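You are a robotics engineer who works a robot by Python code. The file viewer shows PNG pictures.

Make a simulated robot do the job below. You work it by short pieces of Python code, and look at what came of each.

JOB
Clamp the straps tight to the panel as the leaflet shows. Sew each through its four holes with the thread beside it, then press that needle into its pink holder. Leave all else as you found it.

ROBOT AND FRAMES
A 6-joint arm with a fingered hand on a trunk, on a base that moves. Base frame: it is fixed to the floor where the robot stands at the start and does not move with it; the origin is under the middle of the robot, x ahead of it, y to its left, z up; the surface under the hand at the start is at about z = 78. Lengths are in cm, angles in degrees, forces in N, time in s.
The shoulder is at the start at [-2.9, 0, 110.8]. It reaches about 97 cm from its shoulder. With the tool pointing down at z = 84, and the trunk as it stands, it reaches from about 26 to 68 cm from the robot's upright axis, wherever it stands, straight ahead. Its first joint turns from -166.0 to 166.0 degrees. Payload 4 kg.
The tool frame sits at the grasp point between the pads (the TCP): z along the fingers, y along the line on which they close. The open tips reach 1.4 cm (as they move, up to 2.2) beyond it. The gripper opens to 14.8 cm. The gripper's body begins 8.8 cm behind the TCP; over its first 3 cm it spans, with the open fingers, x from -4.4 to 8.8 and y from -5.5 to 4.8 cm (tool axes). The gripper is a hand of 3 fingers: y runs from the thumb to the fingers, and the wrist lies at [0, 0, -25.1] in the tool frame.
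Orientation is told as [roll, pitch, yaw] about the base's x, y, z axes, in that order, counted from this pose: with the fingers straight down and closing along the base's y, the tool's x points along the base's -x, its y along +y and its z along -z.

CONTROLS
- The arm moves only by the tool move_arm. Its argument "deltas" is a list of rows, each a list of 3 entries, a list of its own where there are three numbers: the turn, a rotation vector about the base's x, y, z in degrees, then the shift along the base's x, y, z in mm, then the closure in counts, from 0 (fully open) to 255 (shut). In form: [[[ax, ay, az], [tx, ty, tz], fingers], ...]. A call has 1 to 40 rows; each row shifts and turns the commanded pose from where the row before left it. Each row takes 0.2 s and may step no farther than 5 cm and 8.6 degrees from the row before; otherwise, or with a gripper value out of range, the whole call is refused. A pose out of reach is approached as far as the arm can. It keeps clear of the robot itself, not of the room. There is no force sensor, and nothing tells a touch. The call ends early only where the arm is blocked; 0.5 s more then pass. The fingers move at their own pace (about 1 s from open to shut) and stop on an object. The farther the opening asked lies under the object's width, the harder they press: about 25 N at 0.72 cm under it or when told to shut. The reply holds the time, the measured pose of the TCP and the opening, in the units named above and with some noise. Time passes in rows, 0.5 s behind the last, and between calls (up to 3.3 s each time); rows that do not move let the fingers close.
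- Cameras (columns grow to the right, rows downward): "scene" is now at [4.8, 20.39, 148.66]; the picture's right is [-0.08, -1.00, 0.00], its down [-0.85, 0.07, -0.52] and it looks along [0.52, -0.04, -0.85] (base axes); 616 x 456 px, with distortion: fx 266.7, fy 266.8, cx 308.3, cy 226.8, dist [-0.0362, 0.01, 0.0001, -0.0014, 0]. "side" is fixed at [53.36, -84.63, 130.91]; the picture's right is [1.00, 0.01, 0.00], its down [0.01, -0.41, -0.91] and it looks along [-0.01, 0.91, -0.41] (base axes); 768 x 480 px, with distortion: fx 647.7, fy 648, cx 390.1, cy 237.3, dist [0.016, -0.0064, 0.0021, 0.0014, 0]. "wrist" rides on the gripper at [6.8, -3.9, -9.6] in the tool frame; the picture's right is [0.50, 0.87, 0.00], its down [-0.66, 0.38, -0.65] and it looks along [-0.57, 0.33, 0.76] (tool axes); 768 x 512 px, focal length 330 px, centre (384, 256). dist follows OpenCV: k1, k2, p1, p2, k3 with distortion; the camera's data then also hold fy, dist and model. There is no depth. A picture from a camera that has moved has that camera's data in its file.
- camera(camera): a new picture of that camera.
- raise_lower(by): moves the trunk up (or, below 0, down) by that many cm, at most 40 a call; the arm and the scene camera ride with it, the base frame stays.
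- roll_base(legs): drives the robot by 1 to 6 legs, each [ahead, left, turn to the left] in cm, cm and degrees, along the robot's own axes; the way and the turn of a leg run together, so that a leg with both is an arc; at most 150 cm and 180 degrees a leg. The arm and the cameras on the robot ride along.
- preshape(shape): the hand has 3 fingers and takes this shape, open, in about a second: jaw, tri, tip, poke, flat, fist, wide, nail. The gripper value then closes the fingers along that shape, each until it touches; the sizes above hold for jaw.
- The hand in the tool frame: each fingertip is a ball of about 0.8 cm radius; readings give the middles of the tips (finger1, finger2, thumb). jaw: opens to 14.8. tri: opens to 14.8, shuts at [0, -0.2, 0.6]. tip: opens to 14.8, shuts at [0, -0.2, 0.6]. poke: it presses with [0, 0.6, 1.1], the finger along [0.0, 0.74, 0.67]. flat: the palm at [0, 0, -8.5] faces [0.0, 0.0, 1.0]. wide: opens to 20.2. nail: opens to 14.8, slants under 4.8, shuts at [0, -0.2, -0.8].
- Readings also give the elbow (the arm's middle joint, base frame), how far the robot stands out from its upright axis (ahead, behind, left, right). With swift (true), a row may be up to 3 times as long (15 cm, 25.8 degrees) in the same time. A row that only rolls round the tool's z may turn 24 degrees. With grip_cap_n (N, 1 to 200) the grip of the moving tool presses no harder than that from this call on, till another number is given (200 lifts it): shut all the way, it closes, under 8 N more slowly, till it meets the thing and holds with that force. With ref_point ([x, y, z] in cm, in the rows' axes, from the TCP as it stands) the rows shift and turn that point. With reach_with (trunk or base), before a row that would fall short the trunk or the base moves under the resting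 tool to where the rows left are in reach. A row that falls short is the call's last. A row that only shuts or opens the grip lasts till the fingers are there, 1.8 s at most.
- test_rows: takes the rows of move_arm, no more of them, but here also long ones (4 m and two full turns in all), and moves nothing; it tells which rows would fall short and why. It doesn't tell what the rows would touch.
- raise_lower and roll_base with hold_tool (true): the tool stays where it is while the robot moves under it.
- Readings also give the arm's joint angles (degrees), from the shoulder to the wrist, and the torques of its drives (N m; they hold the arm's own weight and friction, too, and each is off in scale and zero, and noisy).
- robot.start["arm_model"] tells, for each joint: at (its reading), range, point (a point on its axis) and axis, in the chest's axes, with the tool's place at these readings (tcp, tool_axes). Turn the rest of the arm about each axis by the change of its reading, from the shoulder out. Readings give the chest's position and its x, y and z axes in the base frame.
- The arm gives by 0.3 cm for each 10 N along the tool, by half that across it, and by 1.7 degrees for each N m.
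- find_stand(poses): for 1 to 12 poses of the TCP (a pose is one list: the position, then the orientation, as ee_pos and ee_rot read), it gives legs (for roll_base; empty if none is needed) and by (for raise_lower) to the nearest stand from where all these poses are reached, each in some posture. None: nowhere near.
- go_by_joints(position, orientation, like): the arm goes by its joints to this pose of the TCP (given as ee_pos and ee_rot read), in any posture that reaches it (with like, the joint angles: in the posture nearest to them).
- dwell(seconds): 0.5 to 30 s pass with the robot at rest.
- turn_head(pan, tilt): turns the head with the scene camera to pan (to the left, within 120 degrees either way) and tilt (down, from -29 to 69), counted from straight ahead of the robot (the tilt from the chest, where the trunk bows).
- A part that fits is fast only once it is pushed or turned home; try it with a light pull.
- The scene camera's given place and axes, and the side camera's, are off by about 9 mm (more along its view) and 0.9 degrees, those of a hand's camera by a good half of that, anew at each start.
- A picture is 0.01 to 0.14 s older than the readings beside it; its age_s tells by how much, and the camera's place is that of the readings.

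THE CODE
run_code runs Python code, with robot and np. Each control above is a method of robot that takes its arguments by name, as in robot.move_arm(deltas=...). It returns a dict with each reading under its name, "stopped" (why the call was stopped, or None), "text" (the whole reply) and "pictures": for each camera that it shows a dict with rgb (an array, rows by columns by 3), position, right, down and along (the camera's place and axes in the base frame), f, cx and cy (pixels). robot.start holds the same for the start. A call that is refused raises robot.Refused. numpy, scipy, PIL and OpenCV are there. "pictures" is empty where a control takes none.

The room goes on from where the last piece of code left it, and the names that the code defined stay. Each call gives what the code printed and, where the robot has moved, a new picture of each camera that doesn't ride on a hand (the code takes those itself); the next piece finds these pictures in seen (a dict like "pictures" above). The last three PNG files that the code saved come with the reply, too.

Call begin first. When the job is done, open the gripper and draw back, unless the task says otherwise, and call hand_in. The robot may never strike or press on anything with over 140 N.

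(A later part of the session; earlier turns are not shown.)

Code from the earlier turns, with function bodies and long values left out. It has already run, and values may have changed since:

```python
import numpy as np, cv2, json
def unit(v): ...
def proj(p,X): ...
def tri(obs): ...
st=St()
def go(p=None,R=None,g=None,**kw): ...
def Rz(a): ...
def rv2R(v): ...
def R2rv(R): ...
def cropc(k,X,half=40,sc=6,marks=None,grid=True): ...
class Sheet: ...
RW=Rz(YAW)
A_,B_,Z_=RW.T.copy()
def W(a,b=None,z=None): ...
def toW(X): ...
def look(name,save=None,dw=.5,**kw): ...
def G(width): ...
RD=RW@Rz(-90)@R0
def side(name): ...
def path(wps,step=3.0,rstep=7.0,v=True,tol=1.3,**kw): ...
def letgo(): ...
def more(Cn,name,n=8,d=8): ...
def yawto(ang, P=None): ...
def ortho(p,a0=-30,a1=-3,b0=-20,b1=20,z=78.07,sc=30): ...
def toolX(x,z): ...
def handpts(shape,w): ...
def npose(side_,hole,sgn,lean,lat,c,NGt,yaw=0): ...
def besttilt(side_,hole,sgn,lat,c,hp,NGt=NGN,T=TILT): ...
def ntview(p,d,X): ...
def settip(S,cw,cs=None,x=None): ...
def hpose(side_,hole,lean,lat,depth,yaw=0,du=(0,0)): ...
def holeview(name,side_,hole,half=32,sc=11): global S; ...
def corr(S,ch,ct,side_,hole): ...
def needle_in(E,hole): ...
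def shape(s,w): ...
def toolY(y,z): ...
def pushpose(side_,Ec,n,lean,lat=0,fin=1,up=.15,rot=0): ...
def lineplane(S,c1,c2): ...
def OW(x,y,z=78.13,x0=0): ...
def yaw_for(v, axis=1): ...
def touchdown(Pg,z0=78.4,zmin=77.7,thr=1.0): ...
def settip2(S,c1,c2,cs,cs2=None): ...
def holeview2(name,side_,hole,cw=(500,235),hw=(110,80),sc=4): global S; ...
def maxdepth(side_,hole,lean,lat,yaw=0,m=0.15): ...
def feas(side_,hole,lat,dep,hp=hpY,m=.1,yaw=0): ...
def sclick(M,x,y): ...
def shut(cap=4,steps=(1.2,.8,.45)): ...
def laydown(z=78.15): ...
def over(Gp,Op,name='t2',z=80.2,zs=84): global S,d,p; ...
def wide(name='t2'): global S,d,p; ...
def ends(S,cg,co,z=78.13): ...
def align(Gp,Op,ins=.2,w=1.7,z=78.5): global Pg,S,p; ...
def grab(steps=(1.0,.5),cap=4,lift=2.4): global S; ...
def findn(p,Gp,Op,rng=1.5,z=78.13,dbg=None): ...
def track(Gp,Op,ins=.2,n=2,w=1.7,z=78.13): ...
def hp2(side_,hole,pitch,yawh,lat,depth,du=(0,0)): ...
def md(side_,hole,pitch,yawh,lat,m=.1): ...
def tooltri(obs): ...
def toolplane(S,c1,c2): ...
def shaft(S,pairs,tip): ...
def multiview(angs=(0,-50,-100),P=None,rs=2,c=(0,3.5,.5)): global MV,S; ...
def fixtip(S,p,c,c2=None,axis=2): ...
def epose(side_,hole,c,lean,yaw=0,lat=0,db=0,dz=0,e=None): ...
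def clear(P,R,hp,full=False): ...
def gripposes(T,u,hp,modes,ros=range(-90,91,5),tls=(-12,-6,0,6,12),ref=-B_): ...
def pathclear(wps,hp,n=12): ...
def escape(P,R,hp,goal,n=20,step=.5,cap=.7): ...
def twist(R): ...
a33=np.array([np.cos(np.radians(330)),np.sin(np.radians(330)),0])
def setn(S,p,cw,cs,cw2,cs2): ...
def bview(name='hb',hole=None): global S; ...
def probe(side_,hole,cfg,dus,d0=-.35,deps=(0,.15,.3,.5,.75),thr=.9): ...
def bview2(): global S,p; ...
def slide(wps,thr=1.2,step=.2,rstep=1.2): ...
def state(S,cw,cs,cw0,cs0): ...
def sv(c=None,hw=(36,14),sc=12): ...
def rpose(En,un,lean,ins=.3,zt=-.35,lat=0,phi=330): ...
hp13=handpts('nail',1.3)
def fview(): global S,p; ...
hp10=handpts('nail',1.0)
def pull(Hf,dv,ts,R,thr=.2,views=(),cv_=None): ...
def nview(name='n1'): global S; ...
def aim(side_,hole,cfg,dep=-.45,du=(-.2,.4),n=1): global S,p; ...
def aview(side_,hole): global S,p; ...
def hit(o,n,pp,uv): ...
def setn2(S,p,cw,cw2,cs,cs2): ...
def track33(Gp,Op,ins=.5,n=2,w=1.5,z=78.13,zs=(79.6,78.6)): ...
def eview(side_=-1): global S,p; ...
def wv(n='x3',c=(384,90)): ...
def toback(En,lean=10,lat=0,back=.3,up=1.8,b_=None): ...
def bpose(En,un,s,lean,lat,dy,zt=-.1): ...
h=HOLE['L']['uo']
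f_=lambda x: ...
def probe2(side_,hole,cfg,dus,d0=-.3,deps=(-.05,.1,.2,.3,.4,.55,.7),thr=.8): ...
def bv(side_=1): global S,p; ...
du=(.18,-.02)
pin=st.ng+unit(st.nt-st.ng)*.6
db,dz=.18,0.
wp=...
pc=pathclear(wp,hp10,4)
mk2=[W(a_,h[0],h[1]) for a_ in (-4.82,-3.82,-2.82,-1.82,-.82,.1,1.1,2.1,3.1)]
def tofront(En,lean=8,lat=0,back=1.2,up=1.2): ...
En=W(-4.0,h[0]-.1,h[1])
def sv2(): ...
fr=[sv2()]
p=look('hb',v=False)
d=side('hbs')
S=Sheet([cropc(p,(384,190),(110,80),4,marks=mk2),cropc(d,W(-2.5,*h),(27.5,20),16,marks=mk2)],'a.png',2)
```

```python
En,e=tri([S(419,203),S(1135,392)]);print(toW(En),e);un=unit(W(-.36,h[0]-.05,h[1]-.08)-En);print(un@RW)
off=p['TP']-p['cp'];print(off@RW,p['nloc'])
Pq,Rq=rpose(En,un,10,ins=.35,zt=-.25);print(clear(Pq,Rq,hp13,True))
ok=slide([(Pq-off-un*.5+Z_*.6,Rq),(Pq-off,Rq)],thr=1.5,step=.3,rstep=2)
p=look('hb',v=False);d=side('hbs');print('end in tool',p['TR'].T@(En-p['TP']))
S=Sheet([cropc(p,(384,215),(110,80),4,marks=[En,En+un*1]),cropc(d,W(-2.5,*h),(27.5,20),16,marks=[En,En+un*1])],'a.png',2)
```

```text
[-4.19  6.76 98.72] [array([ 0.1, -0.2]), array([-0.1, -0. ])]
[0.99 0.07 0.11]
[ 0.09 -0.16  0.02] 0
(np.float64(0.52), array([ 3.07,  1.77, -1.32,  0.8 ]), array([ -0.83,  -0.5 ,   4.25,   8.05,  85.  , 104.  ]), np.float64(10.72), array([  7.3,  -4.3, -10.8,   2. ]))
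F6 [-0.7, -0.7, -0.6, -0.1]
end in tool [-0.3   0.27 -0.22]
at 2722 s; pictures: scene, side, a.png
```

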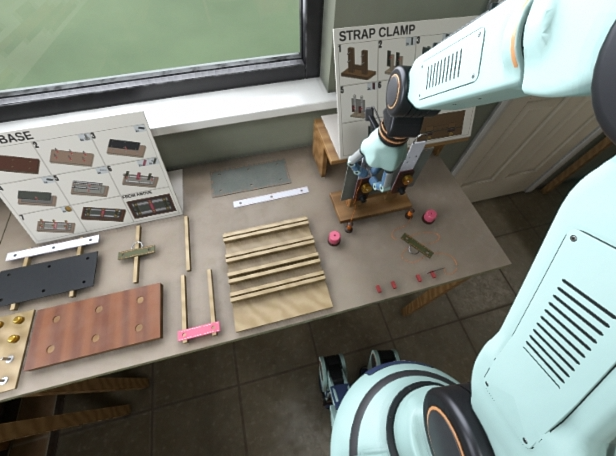

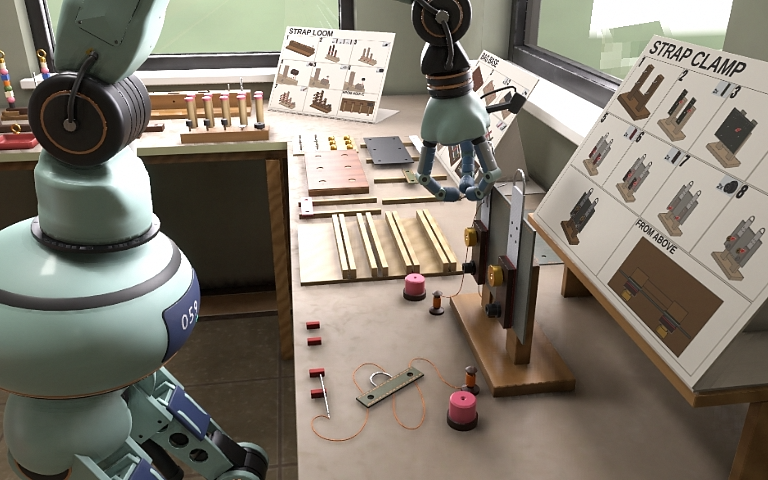

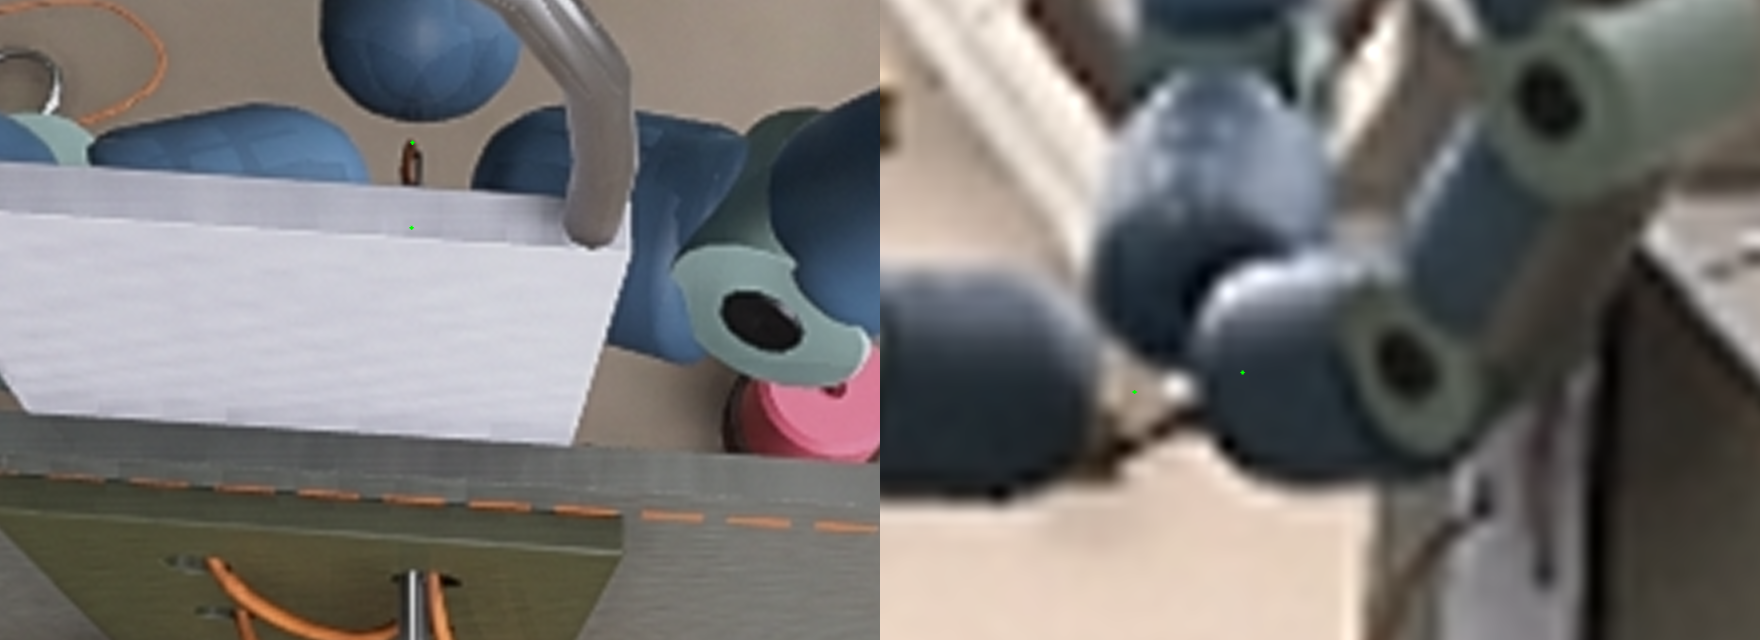

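```python
mk=[En+un*t for t in (0,1,5,6,7.15)]
S=Sheet([cropc(p,(384,130),(176,128),2.5,marks=mk),cropc(d,W(-.5,*h),(44,32),10,marks=mk)],'a.png',2)
```

```text
at 2722 s; pictures: a.png
```

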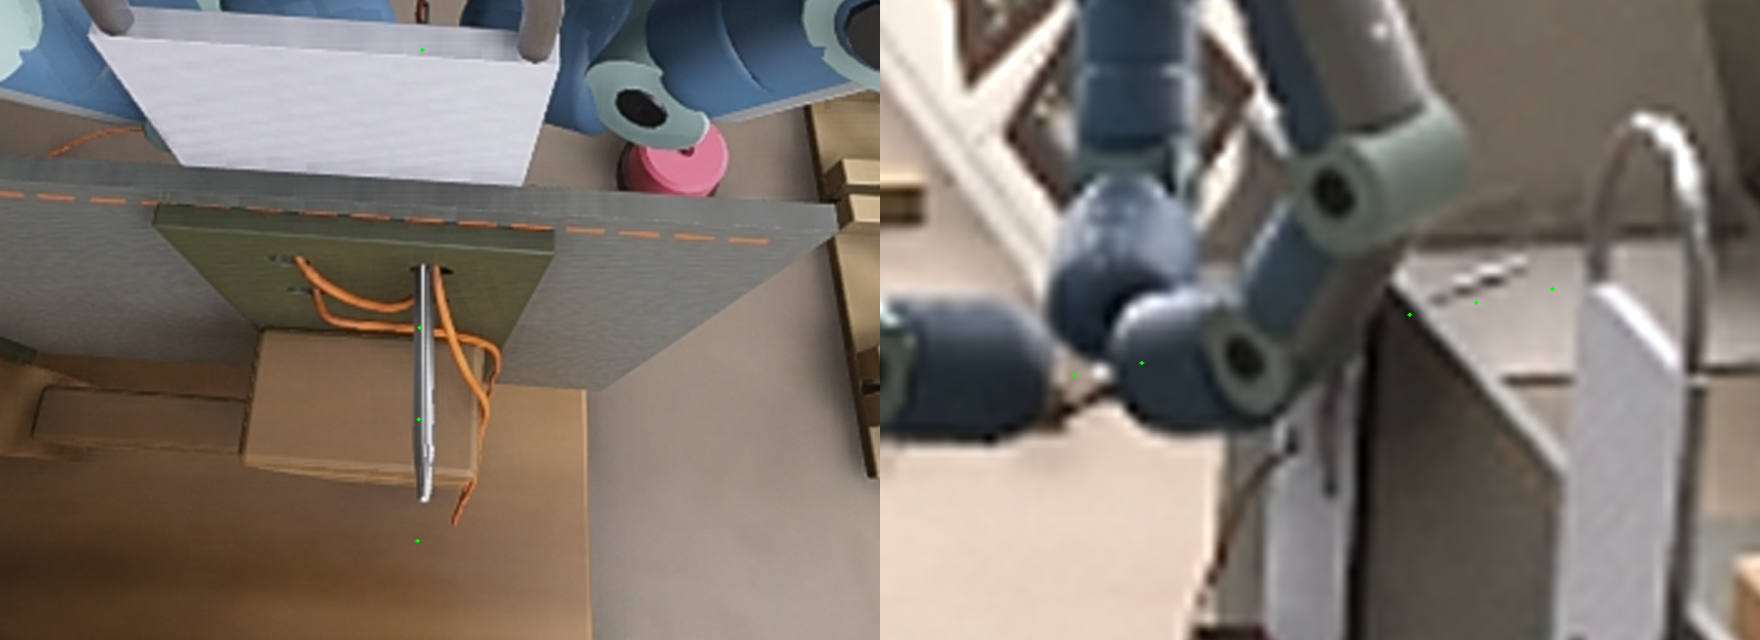

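```python
Tp,e=tri([S(424,500),S(1525,263)]);print(toW(Tp),e)
En2,e=tri([(p,proj(p,En)),S(1062,418)]);print(toW(En2),e,np.linalg.norm(En2-Tp))
En=En2;un=unit(Tp-En);print(un@RW)
Pq,Rq=rpose(En,un,14,ins=.35,zt=-.25);print(clear(Pq,Rq,hp13,True))
ok=slide([(Pq-off-un*.4+Z_*.3,Rq),(Pq-off,Rq)],thr=1.5,step=.3,rstep=2)
p=look('hb',v=False);d=side('hbs');print('end in tool',p['TR'].T@(En-p['TP']))
mk=[En+un*t for t in (0,1,5,6,7.15)]
S=Sheet([cropc(p,(384,170),(176,128),2.5,marks=mk),cropc(d,W(-1,*h),(44,32),10,marks=mk)],'a.png',2)
```

```text
[ 2.51  7.3  99.86] [array([-0.3,  0.9]), array([0.2, 0. ])]
[-4.44  6.69 98.16] [array([ 1., -2.]), array([-0.6, -0.3])] 7.181233630138277
[0.97 0.09 0.24]
(np.float64(0.81), array([ 3.07,  1.77, -1.32,  0.8 ]), array([ -0.83,  -0.5 ,   4.25,   8.05,  85.  , 104.  ]), np.float64(11.01), array([ 3.07,  1.77, -1.32,  0.8 ]))
F6 [-0.4, -0.1, -0.2]
end in tool [-0.19  0.28 -0.24]
at 2730 s; pictures: scene, side, a.png
```

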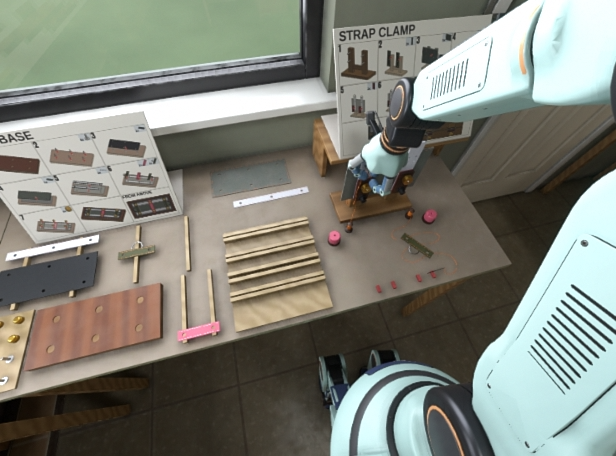

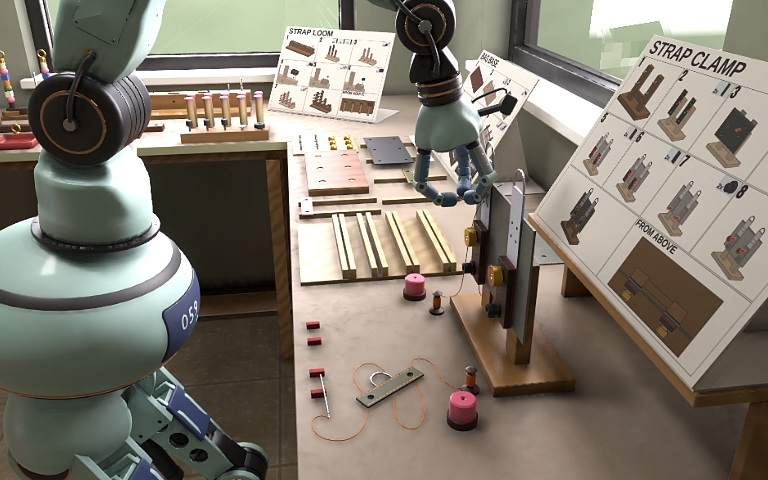

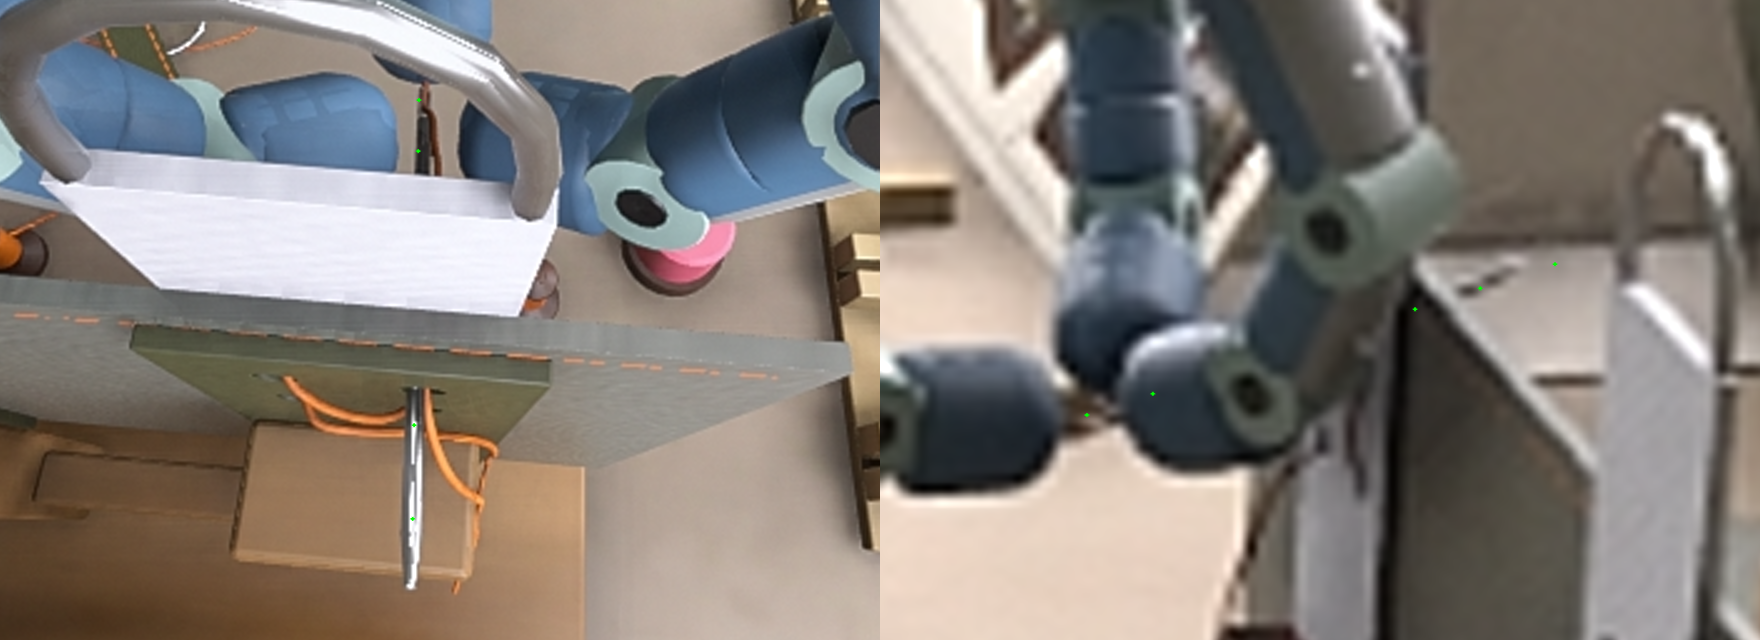

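```python
go(st.p-un*.3-Z_*.05,v=False);shut(5,(.5,))
pin=a33*.45+[0,0,-.25];X0=st.p+st.R@pin
ok=slide([(st.p-un*.6+Z_*.25,st.R)],thr=2)
p=look('hb',v=False);d=side('hbs');print(st.last['fingertips'])
S=Sheet([cropc(p,(384,170),(176,128),2.5,marks=mk),cropc(d,W(-1,*h),(44,32),10,marks=mk)],'a.png',2)
```

```text
0.0 [[0.6, 0.39, -0.58], [-0.67, 0.4, -0.6], [-0.05, -0.63, -0.42]]
F6 [-0.2, -0.5]
[[0.62, 0.4, -0.57], [-0.67, 0.4, -0.6], [-0.01, -0.57, -0.54]]
at 2739 s; pictures: scene, side, a.png
```

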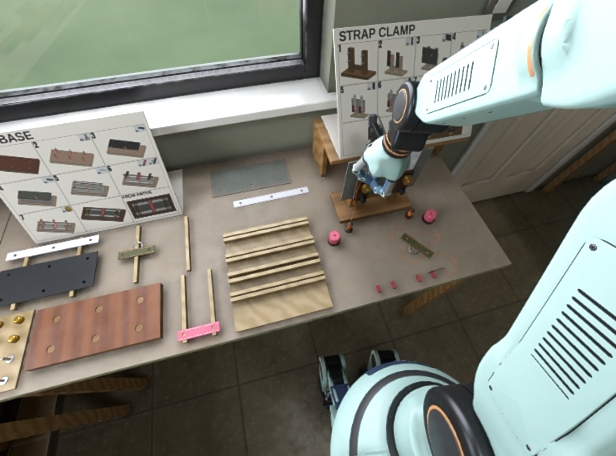

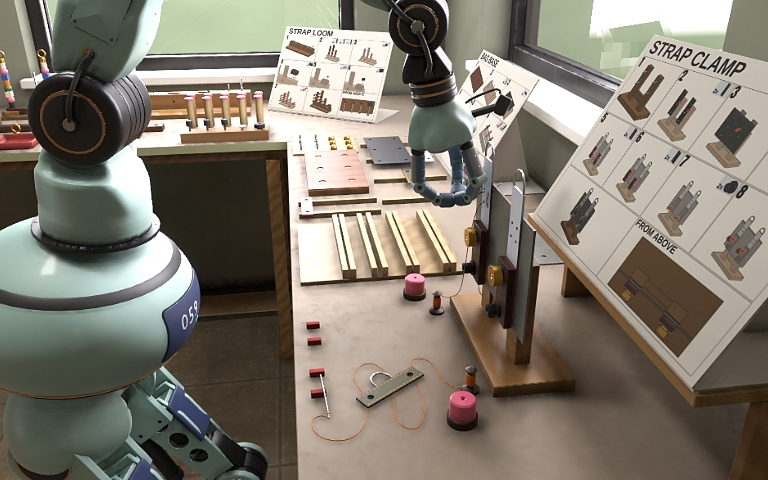

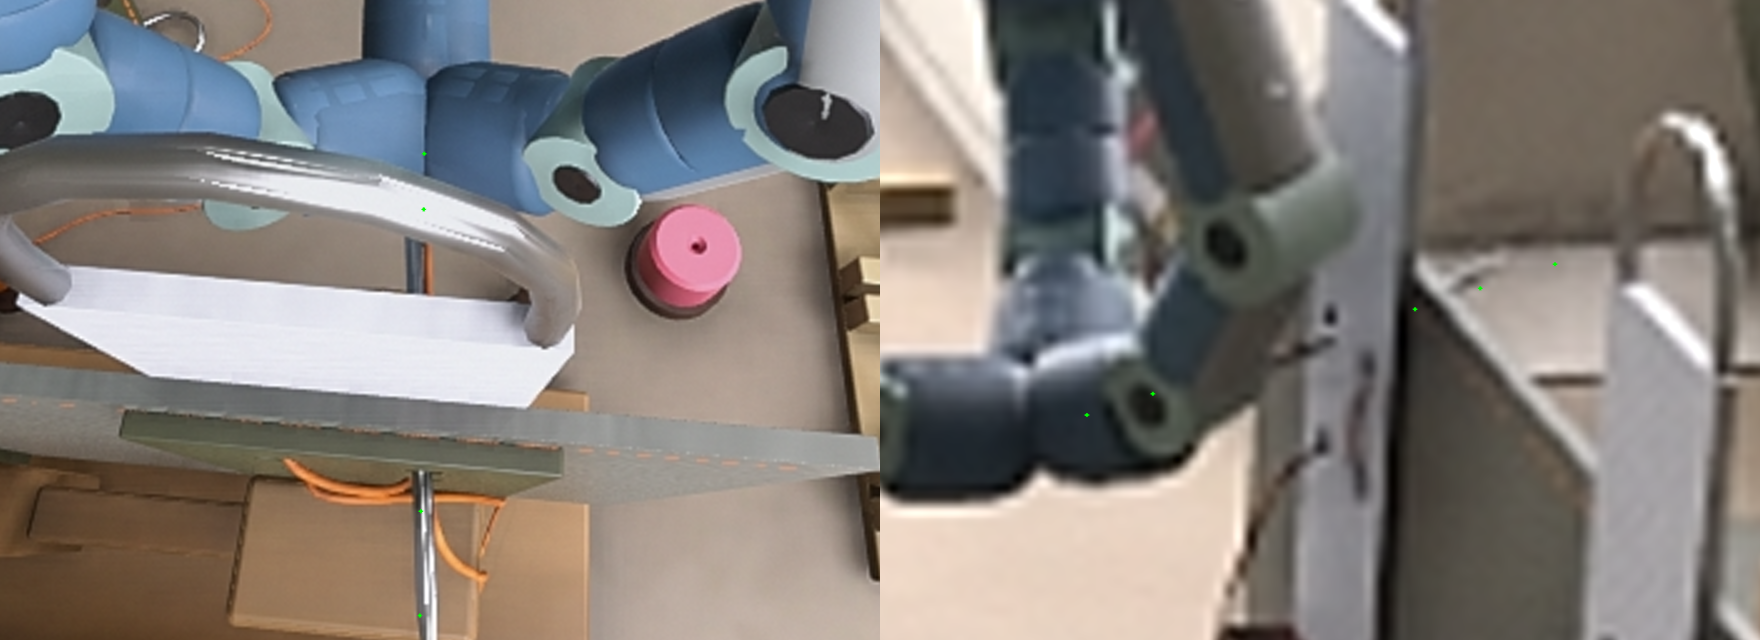

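```python
Xp=p['TP']+p['TR']@pin;u2=unit(W(-.36,h[0],h[1])-Xp);print(toW(Xp),u2@RW)
dr=p['TR'].T@u2;Lp=np.linalg.norm(W(2.0,7.3,99.95)-Xp);print(Lp,dr)
st.nt=pin+dr*Lp;st.ng=st.nt-dr*7.15
du=(.15,0)
wp=[hp2(-1,h,pt,yh,0,dep,du=du) for pt,yh,dep in ((-10,-4,2.7),(-6,-3,2.2),(-3,-2,1.5),(-1,0,.8),(0,0,0),(0,0,-1.))]
pc=pathclear(wp,hp10,4);print(pc,toW(wp[0][0]),toW(st.p))
if min(pc)>.3: ok=slide(wp,thr=2.,step=.25,rstep=1.5)
p=nview();print(st.last['fingertips'])
```

```text
[-4.6   6.74 98.38] [0.98 0.08 0.19]
6.804890987202698 [ 0.87 -0.49  0.05]
[np.float64(1.75), np.float64(1.8), np.float64(1.64), np.float64(1.49), np.float64(1.36), np.float64(1.34)] [-5.23  6.88 98.07] [-4.99  6.81 97.96]
F6 [0.1, 0.2, 0.4, 0.4, 0.6, 0.8, 0.2, 1.0, 0.8, 0.6, 0.2]
loc n 0 corr [0. 0. 0. 0. 0. 0.] tool W [-9.    7.04 98.99] vs cmd [ 0.06 -0.17  0.06] [-0.08  0.09  0.06]
[[0.6, 0.39, -0.76], [-0.63, 0.43, -0.64], [-0.02, -0.68, -0.58]]
at 2753 s; pictures: scene, side, a.png
```

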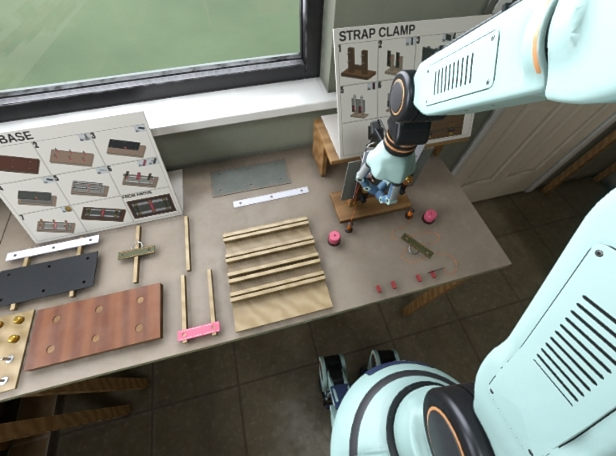

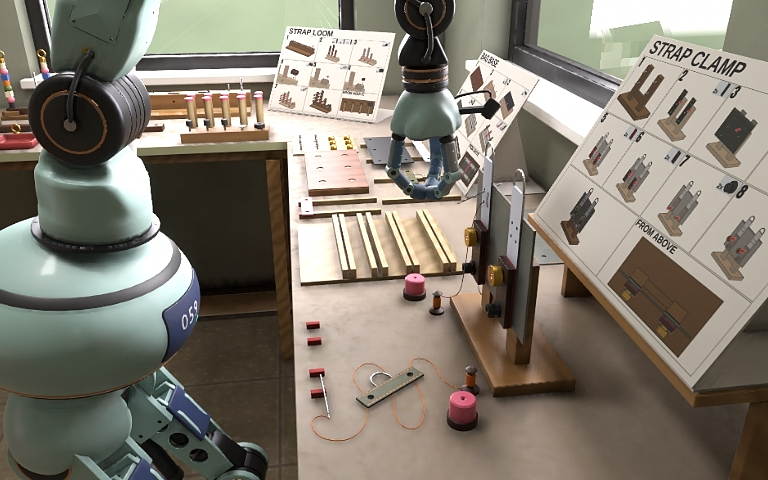

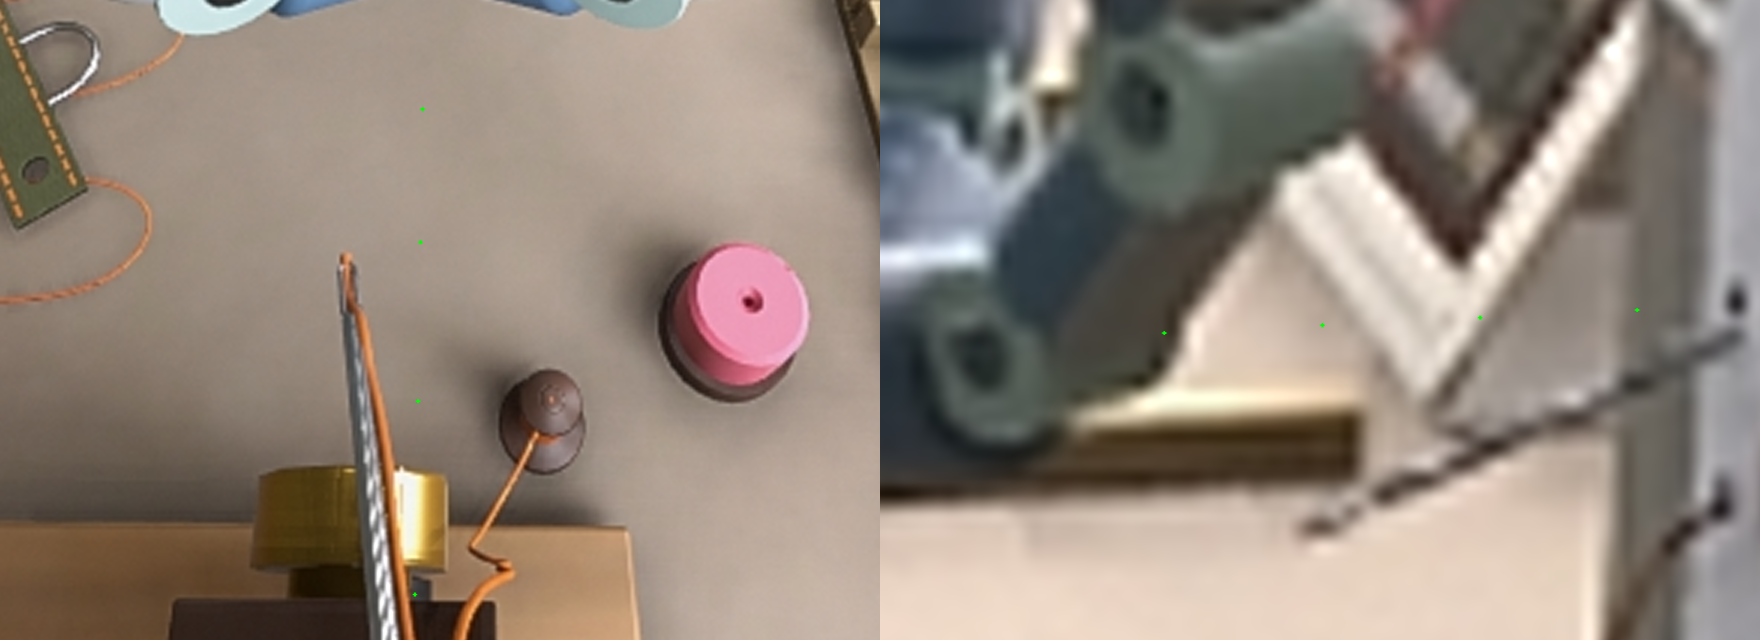

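```python
En,e=tri([S(346,259),S(1305,530)]);print(toW(En),e);un=unit(W(-.36,h[0]-.03,h[1])-En);print(un@RW)
off=p['TP']-p['cp']
Pq,Rq=rpose(En,un,17,ins=.4,zt=-.35);print(clear(Pq,Rq,hp13,True))
go(g=G(1.3),v=False)
wp=[(Pq-off-un*1.5+Z_*1.2,Rq),(Pq-off-un*.4+Z_*.3,Rq)];print(pathclear(wp,hp13));path(wp,step=.6,rstep=3,v=False)
ok=slide([(Pq-off,Rq)],thr=1.5,step=.3,rstep=2)
p=look('hb',v=False);d=side('hbs');print('end in tool',p['TR'].T@(En-p['TP']))
mk=[En+un*t for t in (0,1,5,6,7.15)]
S=Sheet([cropc(p,(384,200),(146.67,106.67),3,marks=mk),cropc(d,W(-3,h[0],98.3),(27.5,20),16,marks=mk)],'a.png',2)
```

```text
[-4.93  6.17 97.68] [array([ 0.1, -0.2]), array([-0.1, -0. ])]
[0.93 0.18 0.31]
(np.float64(0.95), array([ 4.24,  2.45, -3.12,  0.8 ]), array([ -0.52,  -0.2 , -11.5 ,  11.5 ,  84.  , 101.  ]), np.float64(10.99), array([ 3.07,  1.77, -1.32,  0.8 ]))
[np.float64(1.36), np.float64(1.39)]
F6 [-0.2]
end in tool [-0.24  0.28 -0.35]
at 2760 s; pictures: scene, side, a.png
```

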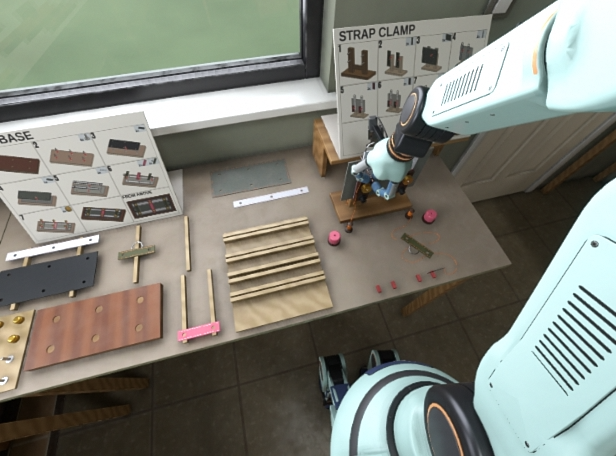

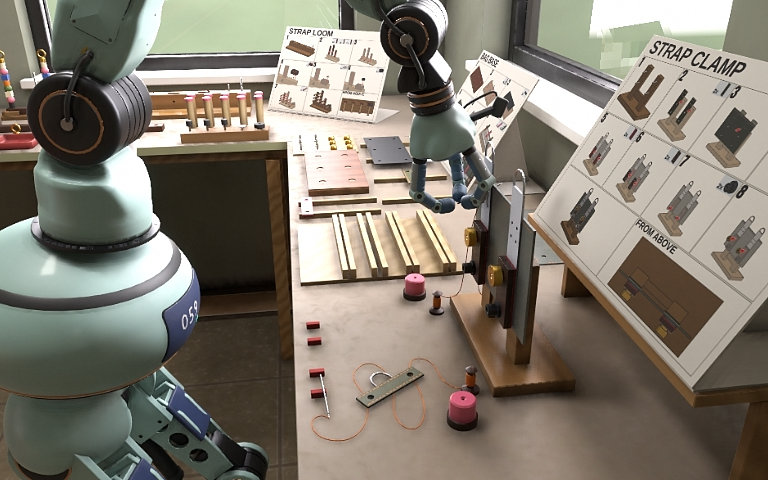

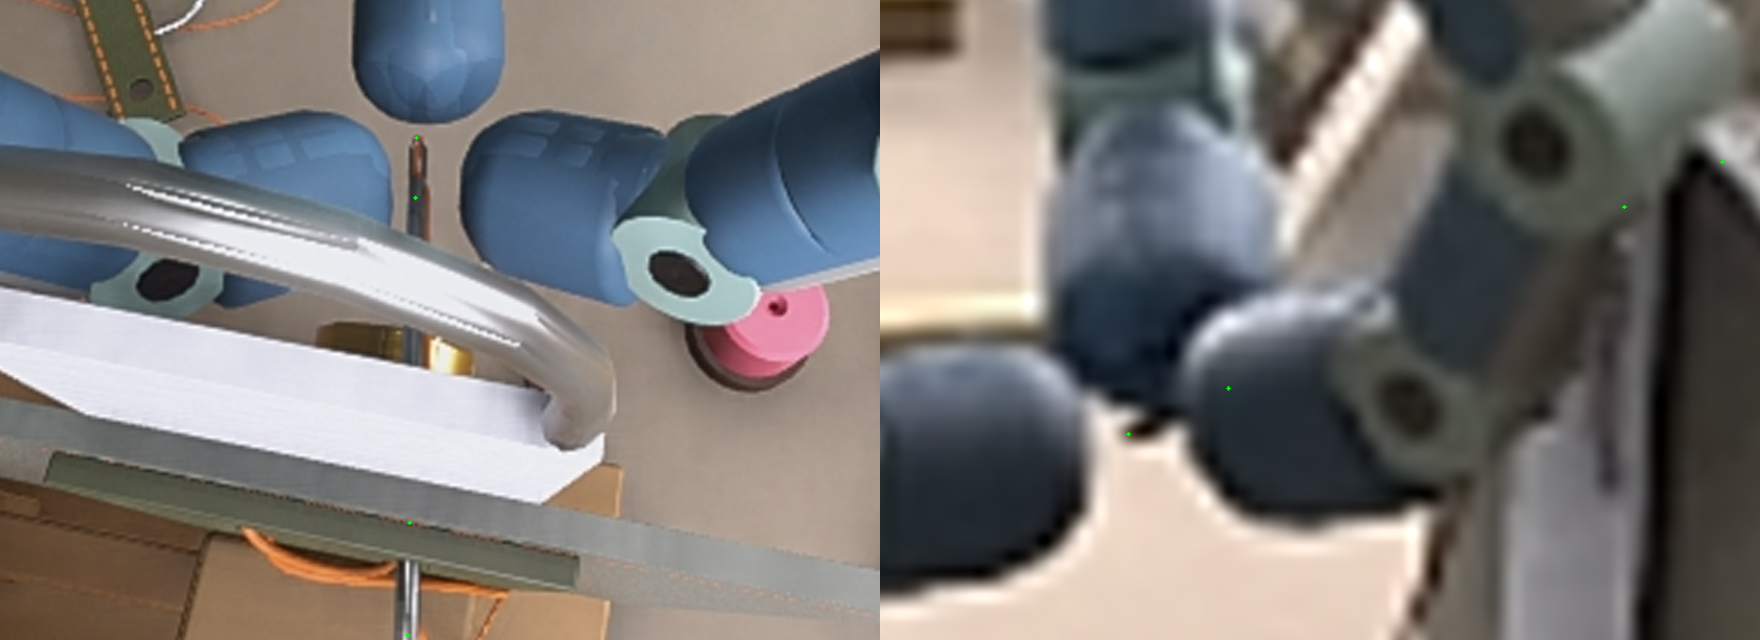

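```python
n_=np.cross(Z_,unit(un*[1,1,0]))
go(st.p-n_*.1+st.R[:,2]*.1,v=False);shut(5,(.5,))
pin=a33*.45+[0,0,-.25];p1=look('hb',v=False)
ok=slide([(st.p-un*.6+Z_*.5,st.R)],thr=2)
p=look('hb',v=False);d=side('hbs');print(st.last['fingertips'])
S=Sheet([cropc(p1,(384,120),(117.34,128),2.5,marks=mk),cropc(p,(384,120),(117.34,128),2.5,marks=mk),cropc(d,W(-.5,*h),(29.335,32),10,marks=mk)],'a.png',3)
```

```text
0.38 [[0.69, 0.34, -0.89], [-0.87, 0.32, -0.95], [0.03, -0.86, -0.84]]
F6 [0.8, 0.9]
[[0.61, 0.32, -0.74], [-0.58, 0.33, -0.73], [-0.03, -0.79, -0.77]]
at 2766 s; pictures: scene, side, a.png
```

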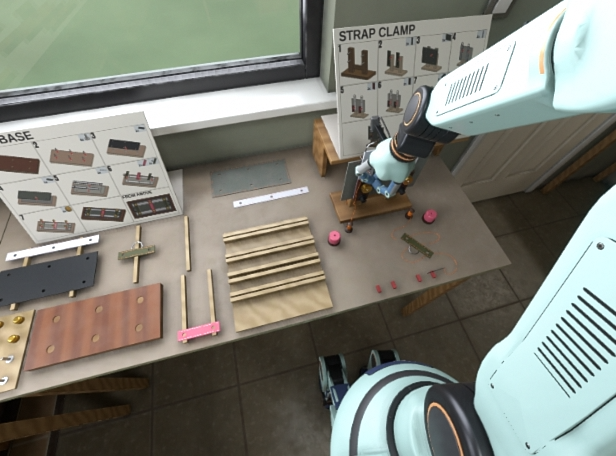

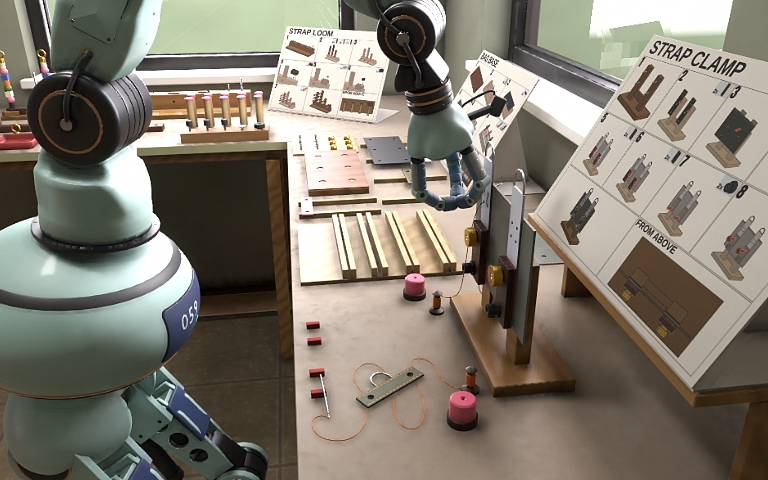

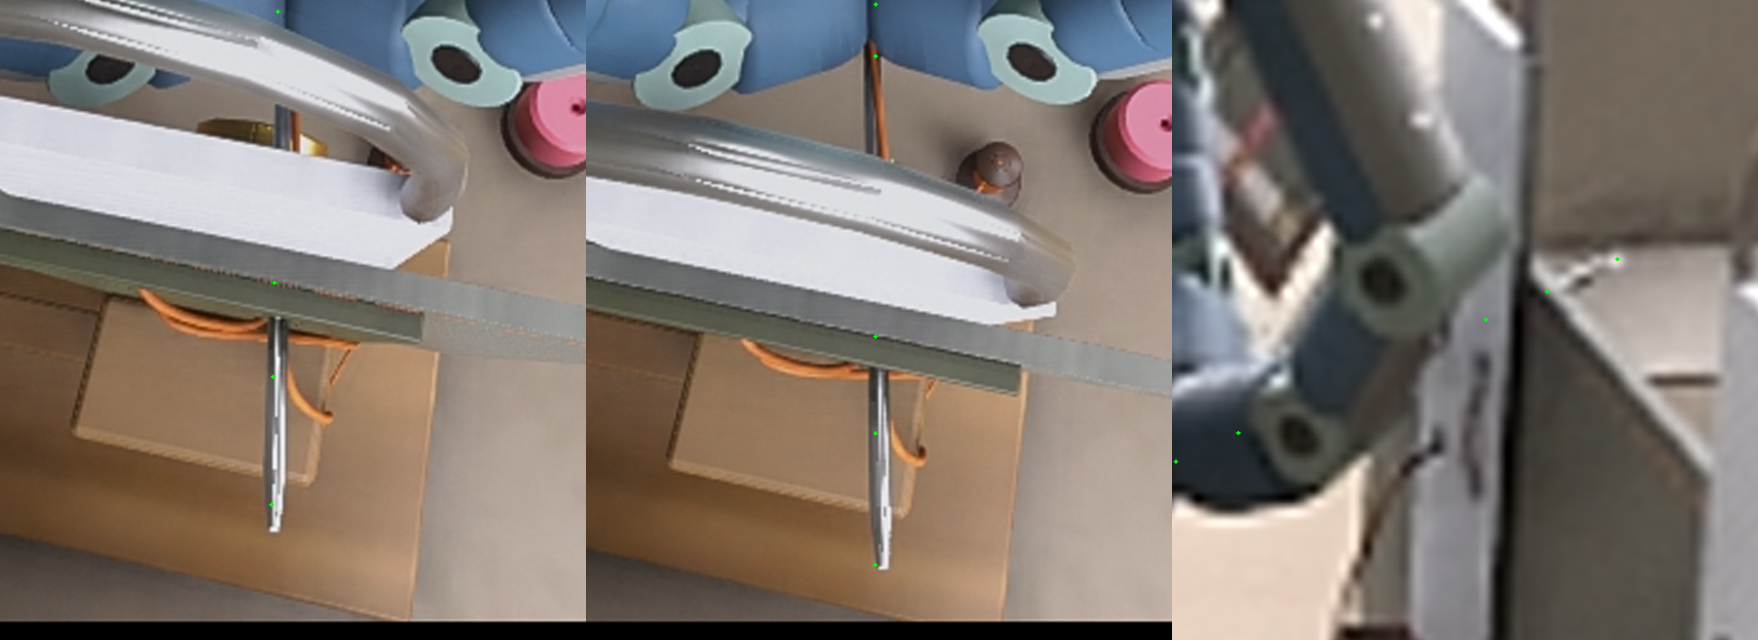

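```python
p1=p
ok=slide([(st.p+Z_*.7+B_*.4-A_*.15,rv2R(B_*np.radians(5))@st.R)],thr=2.5)
p=look('hb',v=False);d=side('hbs');print(st.last['fingertips'])
S=Sheet([cropc(p1,(384,120),(117.34,128),2.5,marks=mk),cropc(p,(384,120),(117.34,128),2.5,marks=mk),cropc(d,W(-.5,*h),(29.335,32),10,marks=mk)],'a.png',3)
```

```text
F6 [0.3, 0.3, 0.9]
[[0.61, 0.32, -0.74], [-0.54, 0.33, -0.81], [-0.05, -0.69, -0.8]]
at 2770 s; pictures: scene, side, a.png
```

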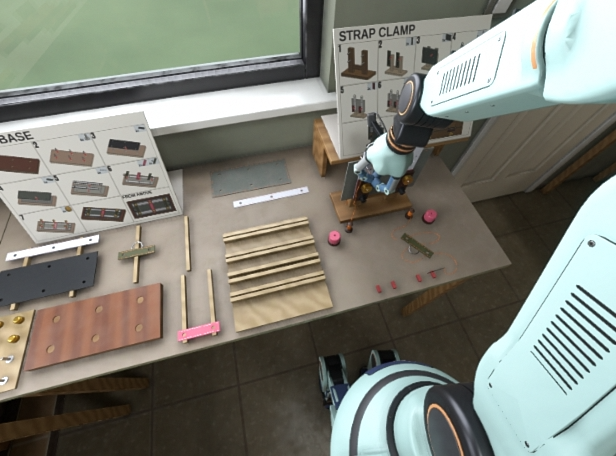

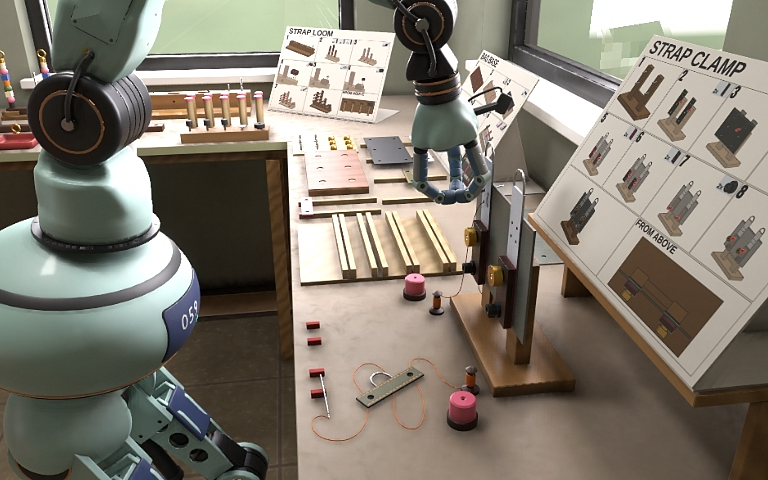

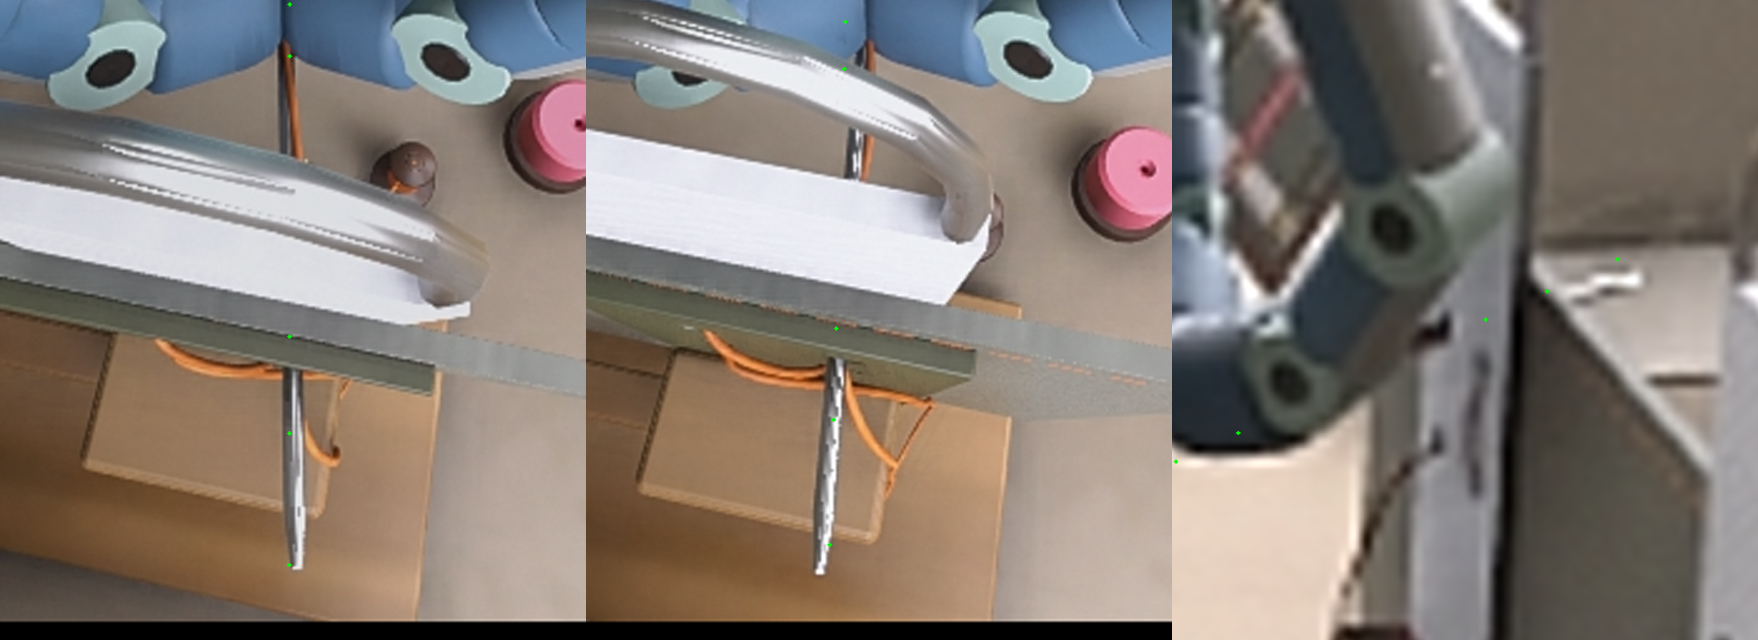

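```python
Xp=p['TP']+p['TR']@pin;u2=unit(W(-.36,h[0],h[1])-Xp);dr=p['TR'].T@u2;print(toW(Xp),dr)
st.nt=pin+dr*7.0;st.ng=st.nt-dr*7.15
du=(.15,-.05)
wp=[hp2(-1,h,pt,yh,0,dep,du=du) for pt,yh,dep in ((-5,-4,2.8),(-3,-3,2.2),(-2,-2,1.5),(-1,0,.8),(0,0,0),(0,0,-1.))]
pc=pathclear(wp,hp10,4);print(pc,toW(wp[0][0]),toW(st.p))
if min(pc)>.3: ok=slide(wp,thr=2.,step=.25,rstep=1.5)
p=nview();print(st.last['fingertips'])
```

```text
[-4.67  6.58 98.68] [ 0.9  -0.43  0.09]
[np.float64(1.54), np.float64(1.7), np.float64(1.82), np.float64(1.72), np.float64(1.71), np.float64(1.71)] [-5.39  6.84 98.43] [-5.18  6.63 98.34]
F6 [0.1, 0.3, 0.8, 0.1, 0.8, 0.5, 0.7, 0.8, 0.8, 0.9, 0.5, 0.6]
loc n 2 corr [ 0.07 -0.04 -0.02 -0.02 -0.04 -0.  ] tool W [-9.09  7.03 98.83] vs cmd [ 0.15 -0.16 -0.04] [-0.28  0.13  0.04]
[[0.61, 0.32, -0.74], [-0.54, 0.33, -0.81], [-0.05, -0.69, -0.8]]
at 2784 s; pictures: scene, side, a.png
```

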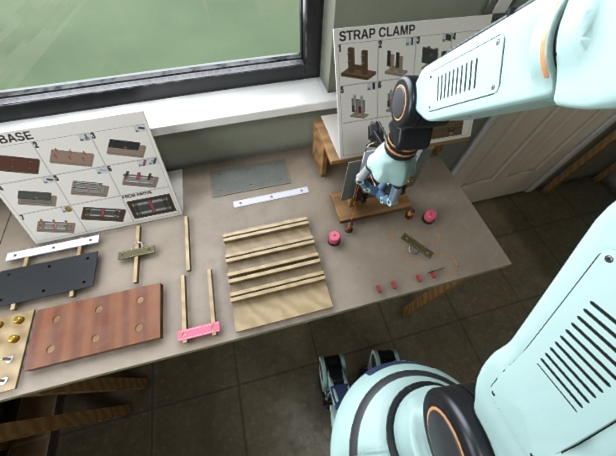

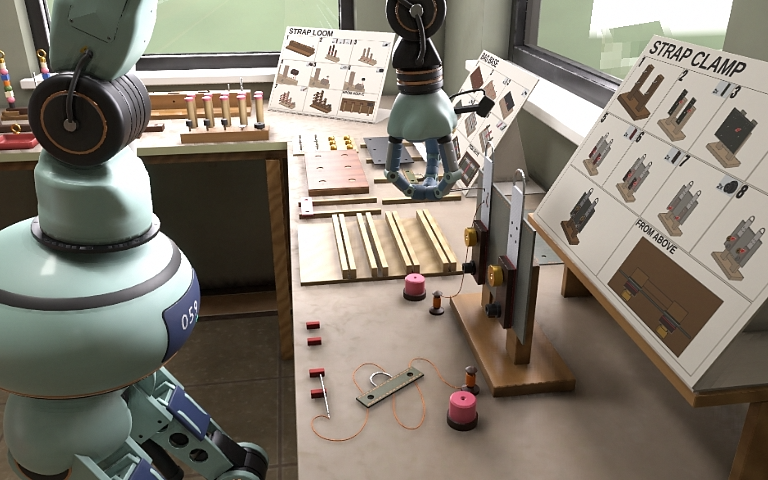

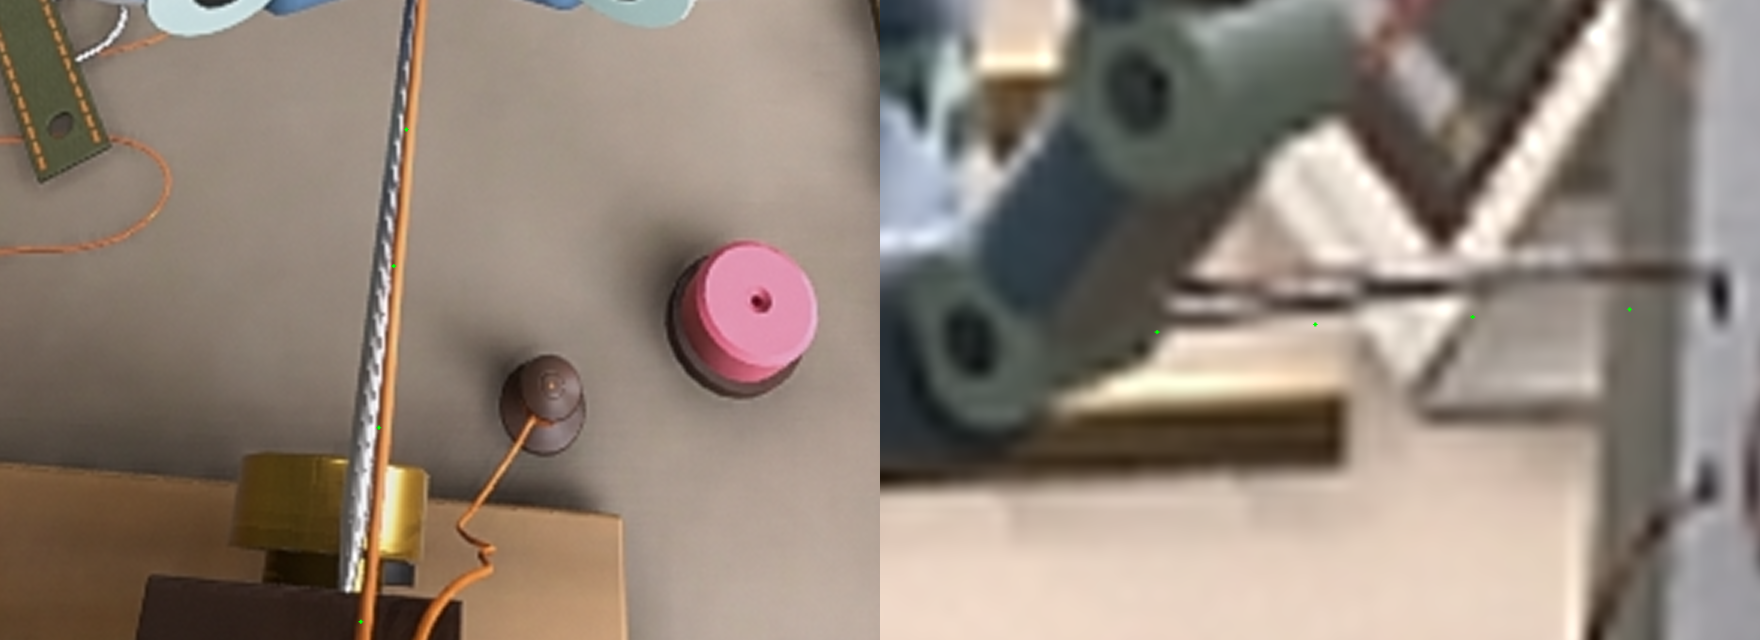

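```python
path([(W(-14,6,98),Rz(-118)@RD),(W(-17,4,92),Rz(-105)@RD),(W(-17.5,2.5,86),Rz(-75)@RD),(W(-17,2,82),Rz(-45)@RD)],step=.7,rstep=2.5,v=False)
p=look('t5',v=False);d=side('s');print(st.last['fingertips'])
S=Sheet([cropc(p,(384,200),(293.34,213.34),1.5),cropc(d,W(-8,4,88),(110,80),4)],'a.png')
```

```text
[[0.61, 0.32, -0.74], [-0.54, 0.33, -0.81], [-0.05, -0.69, -0.8]]
at 2797 s; pictures: scene, side, a.png
```

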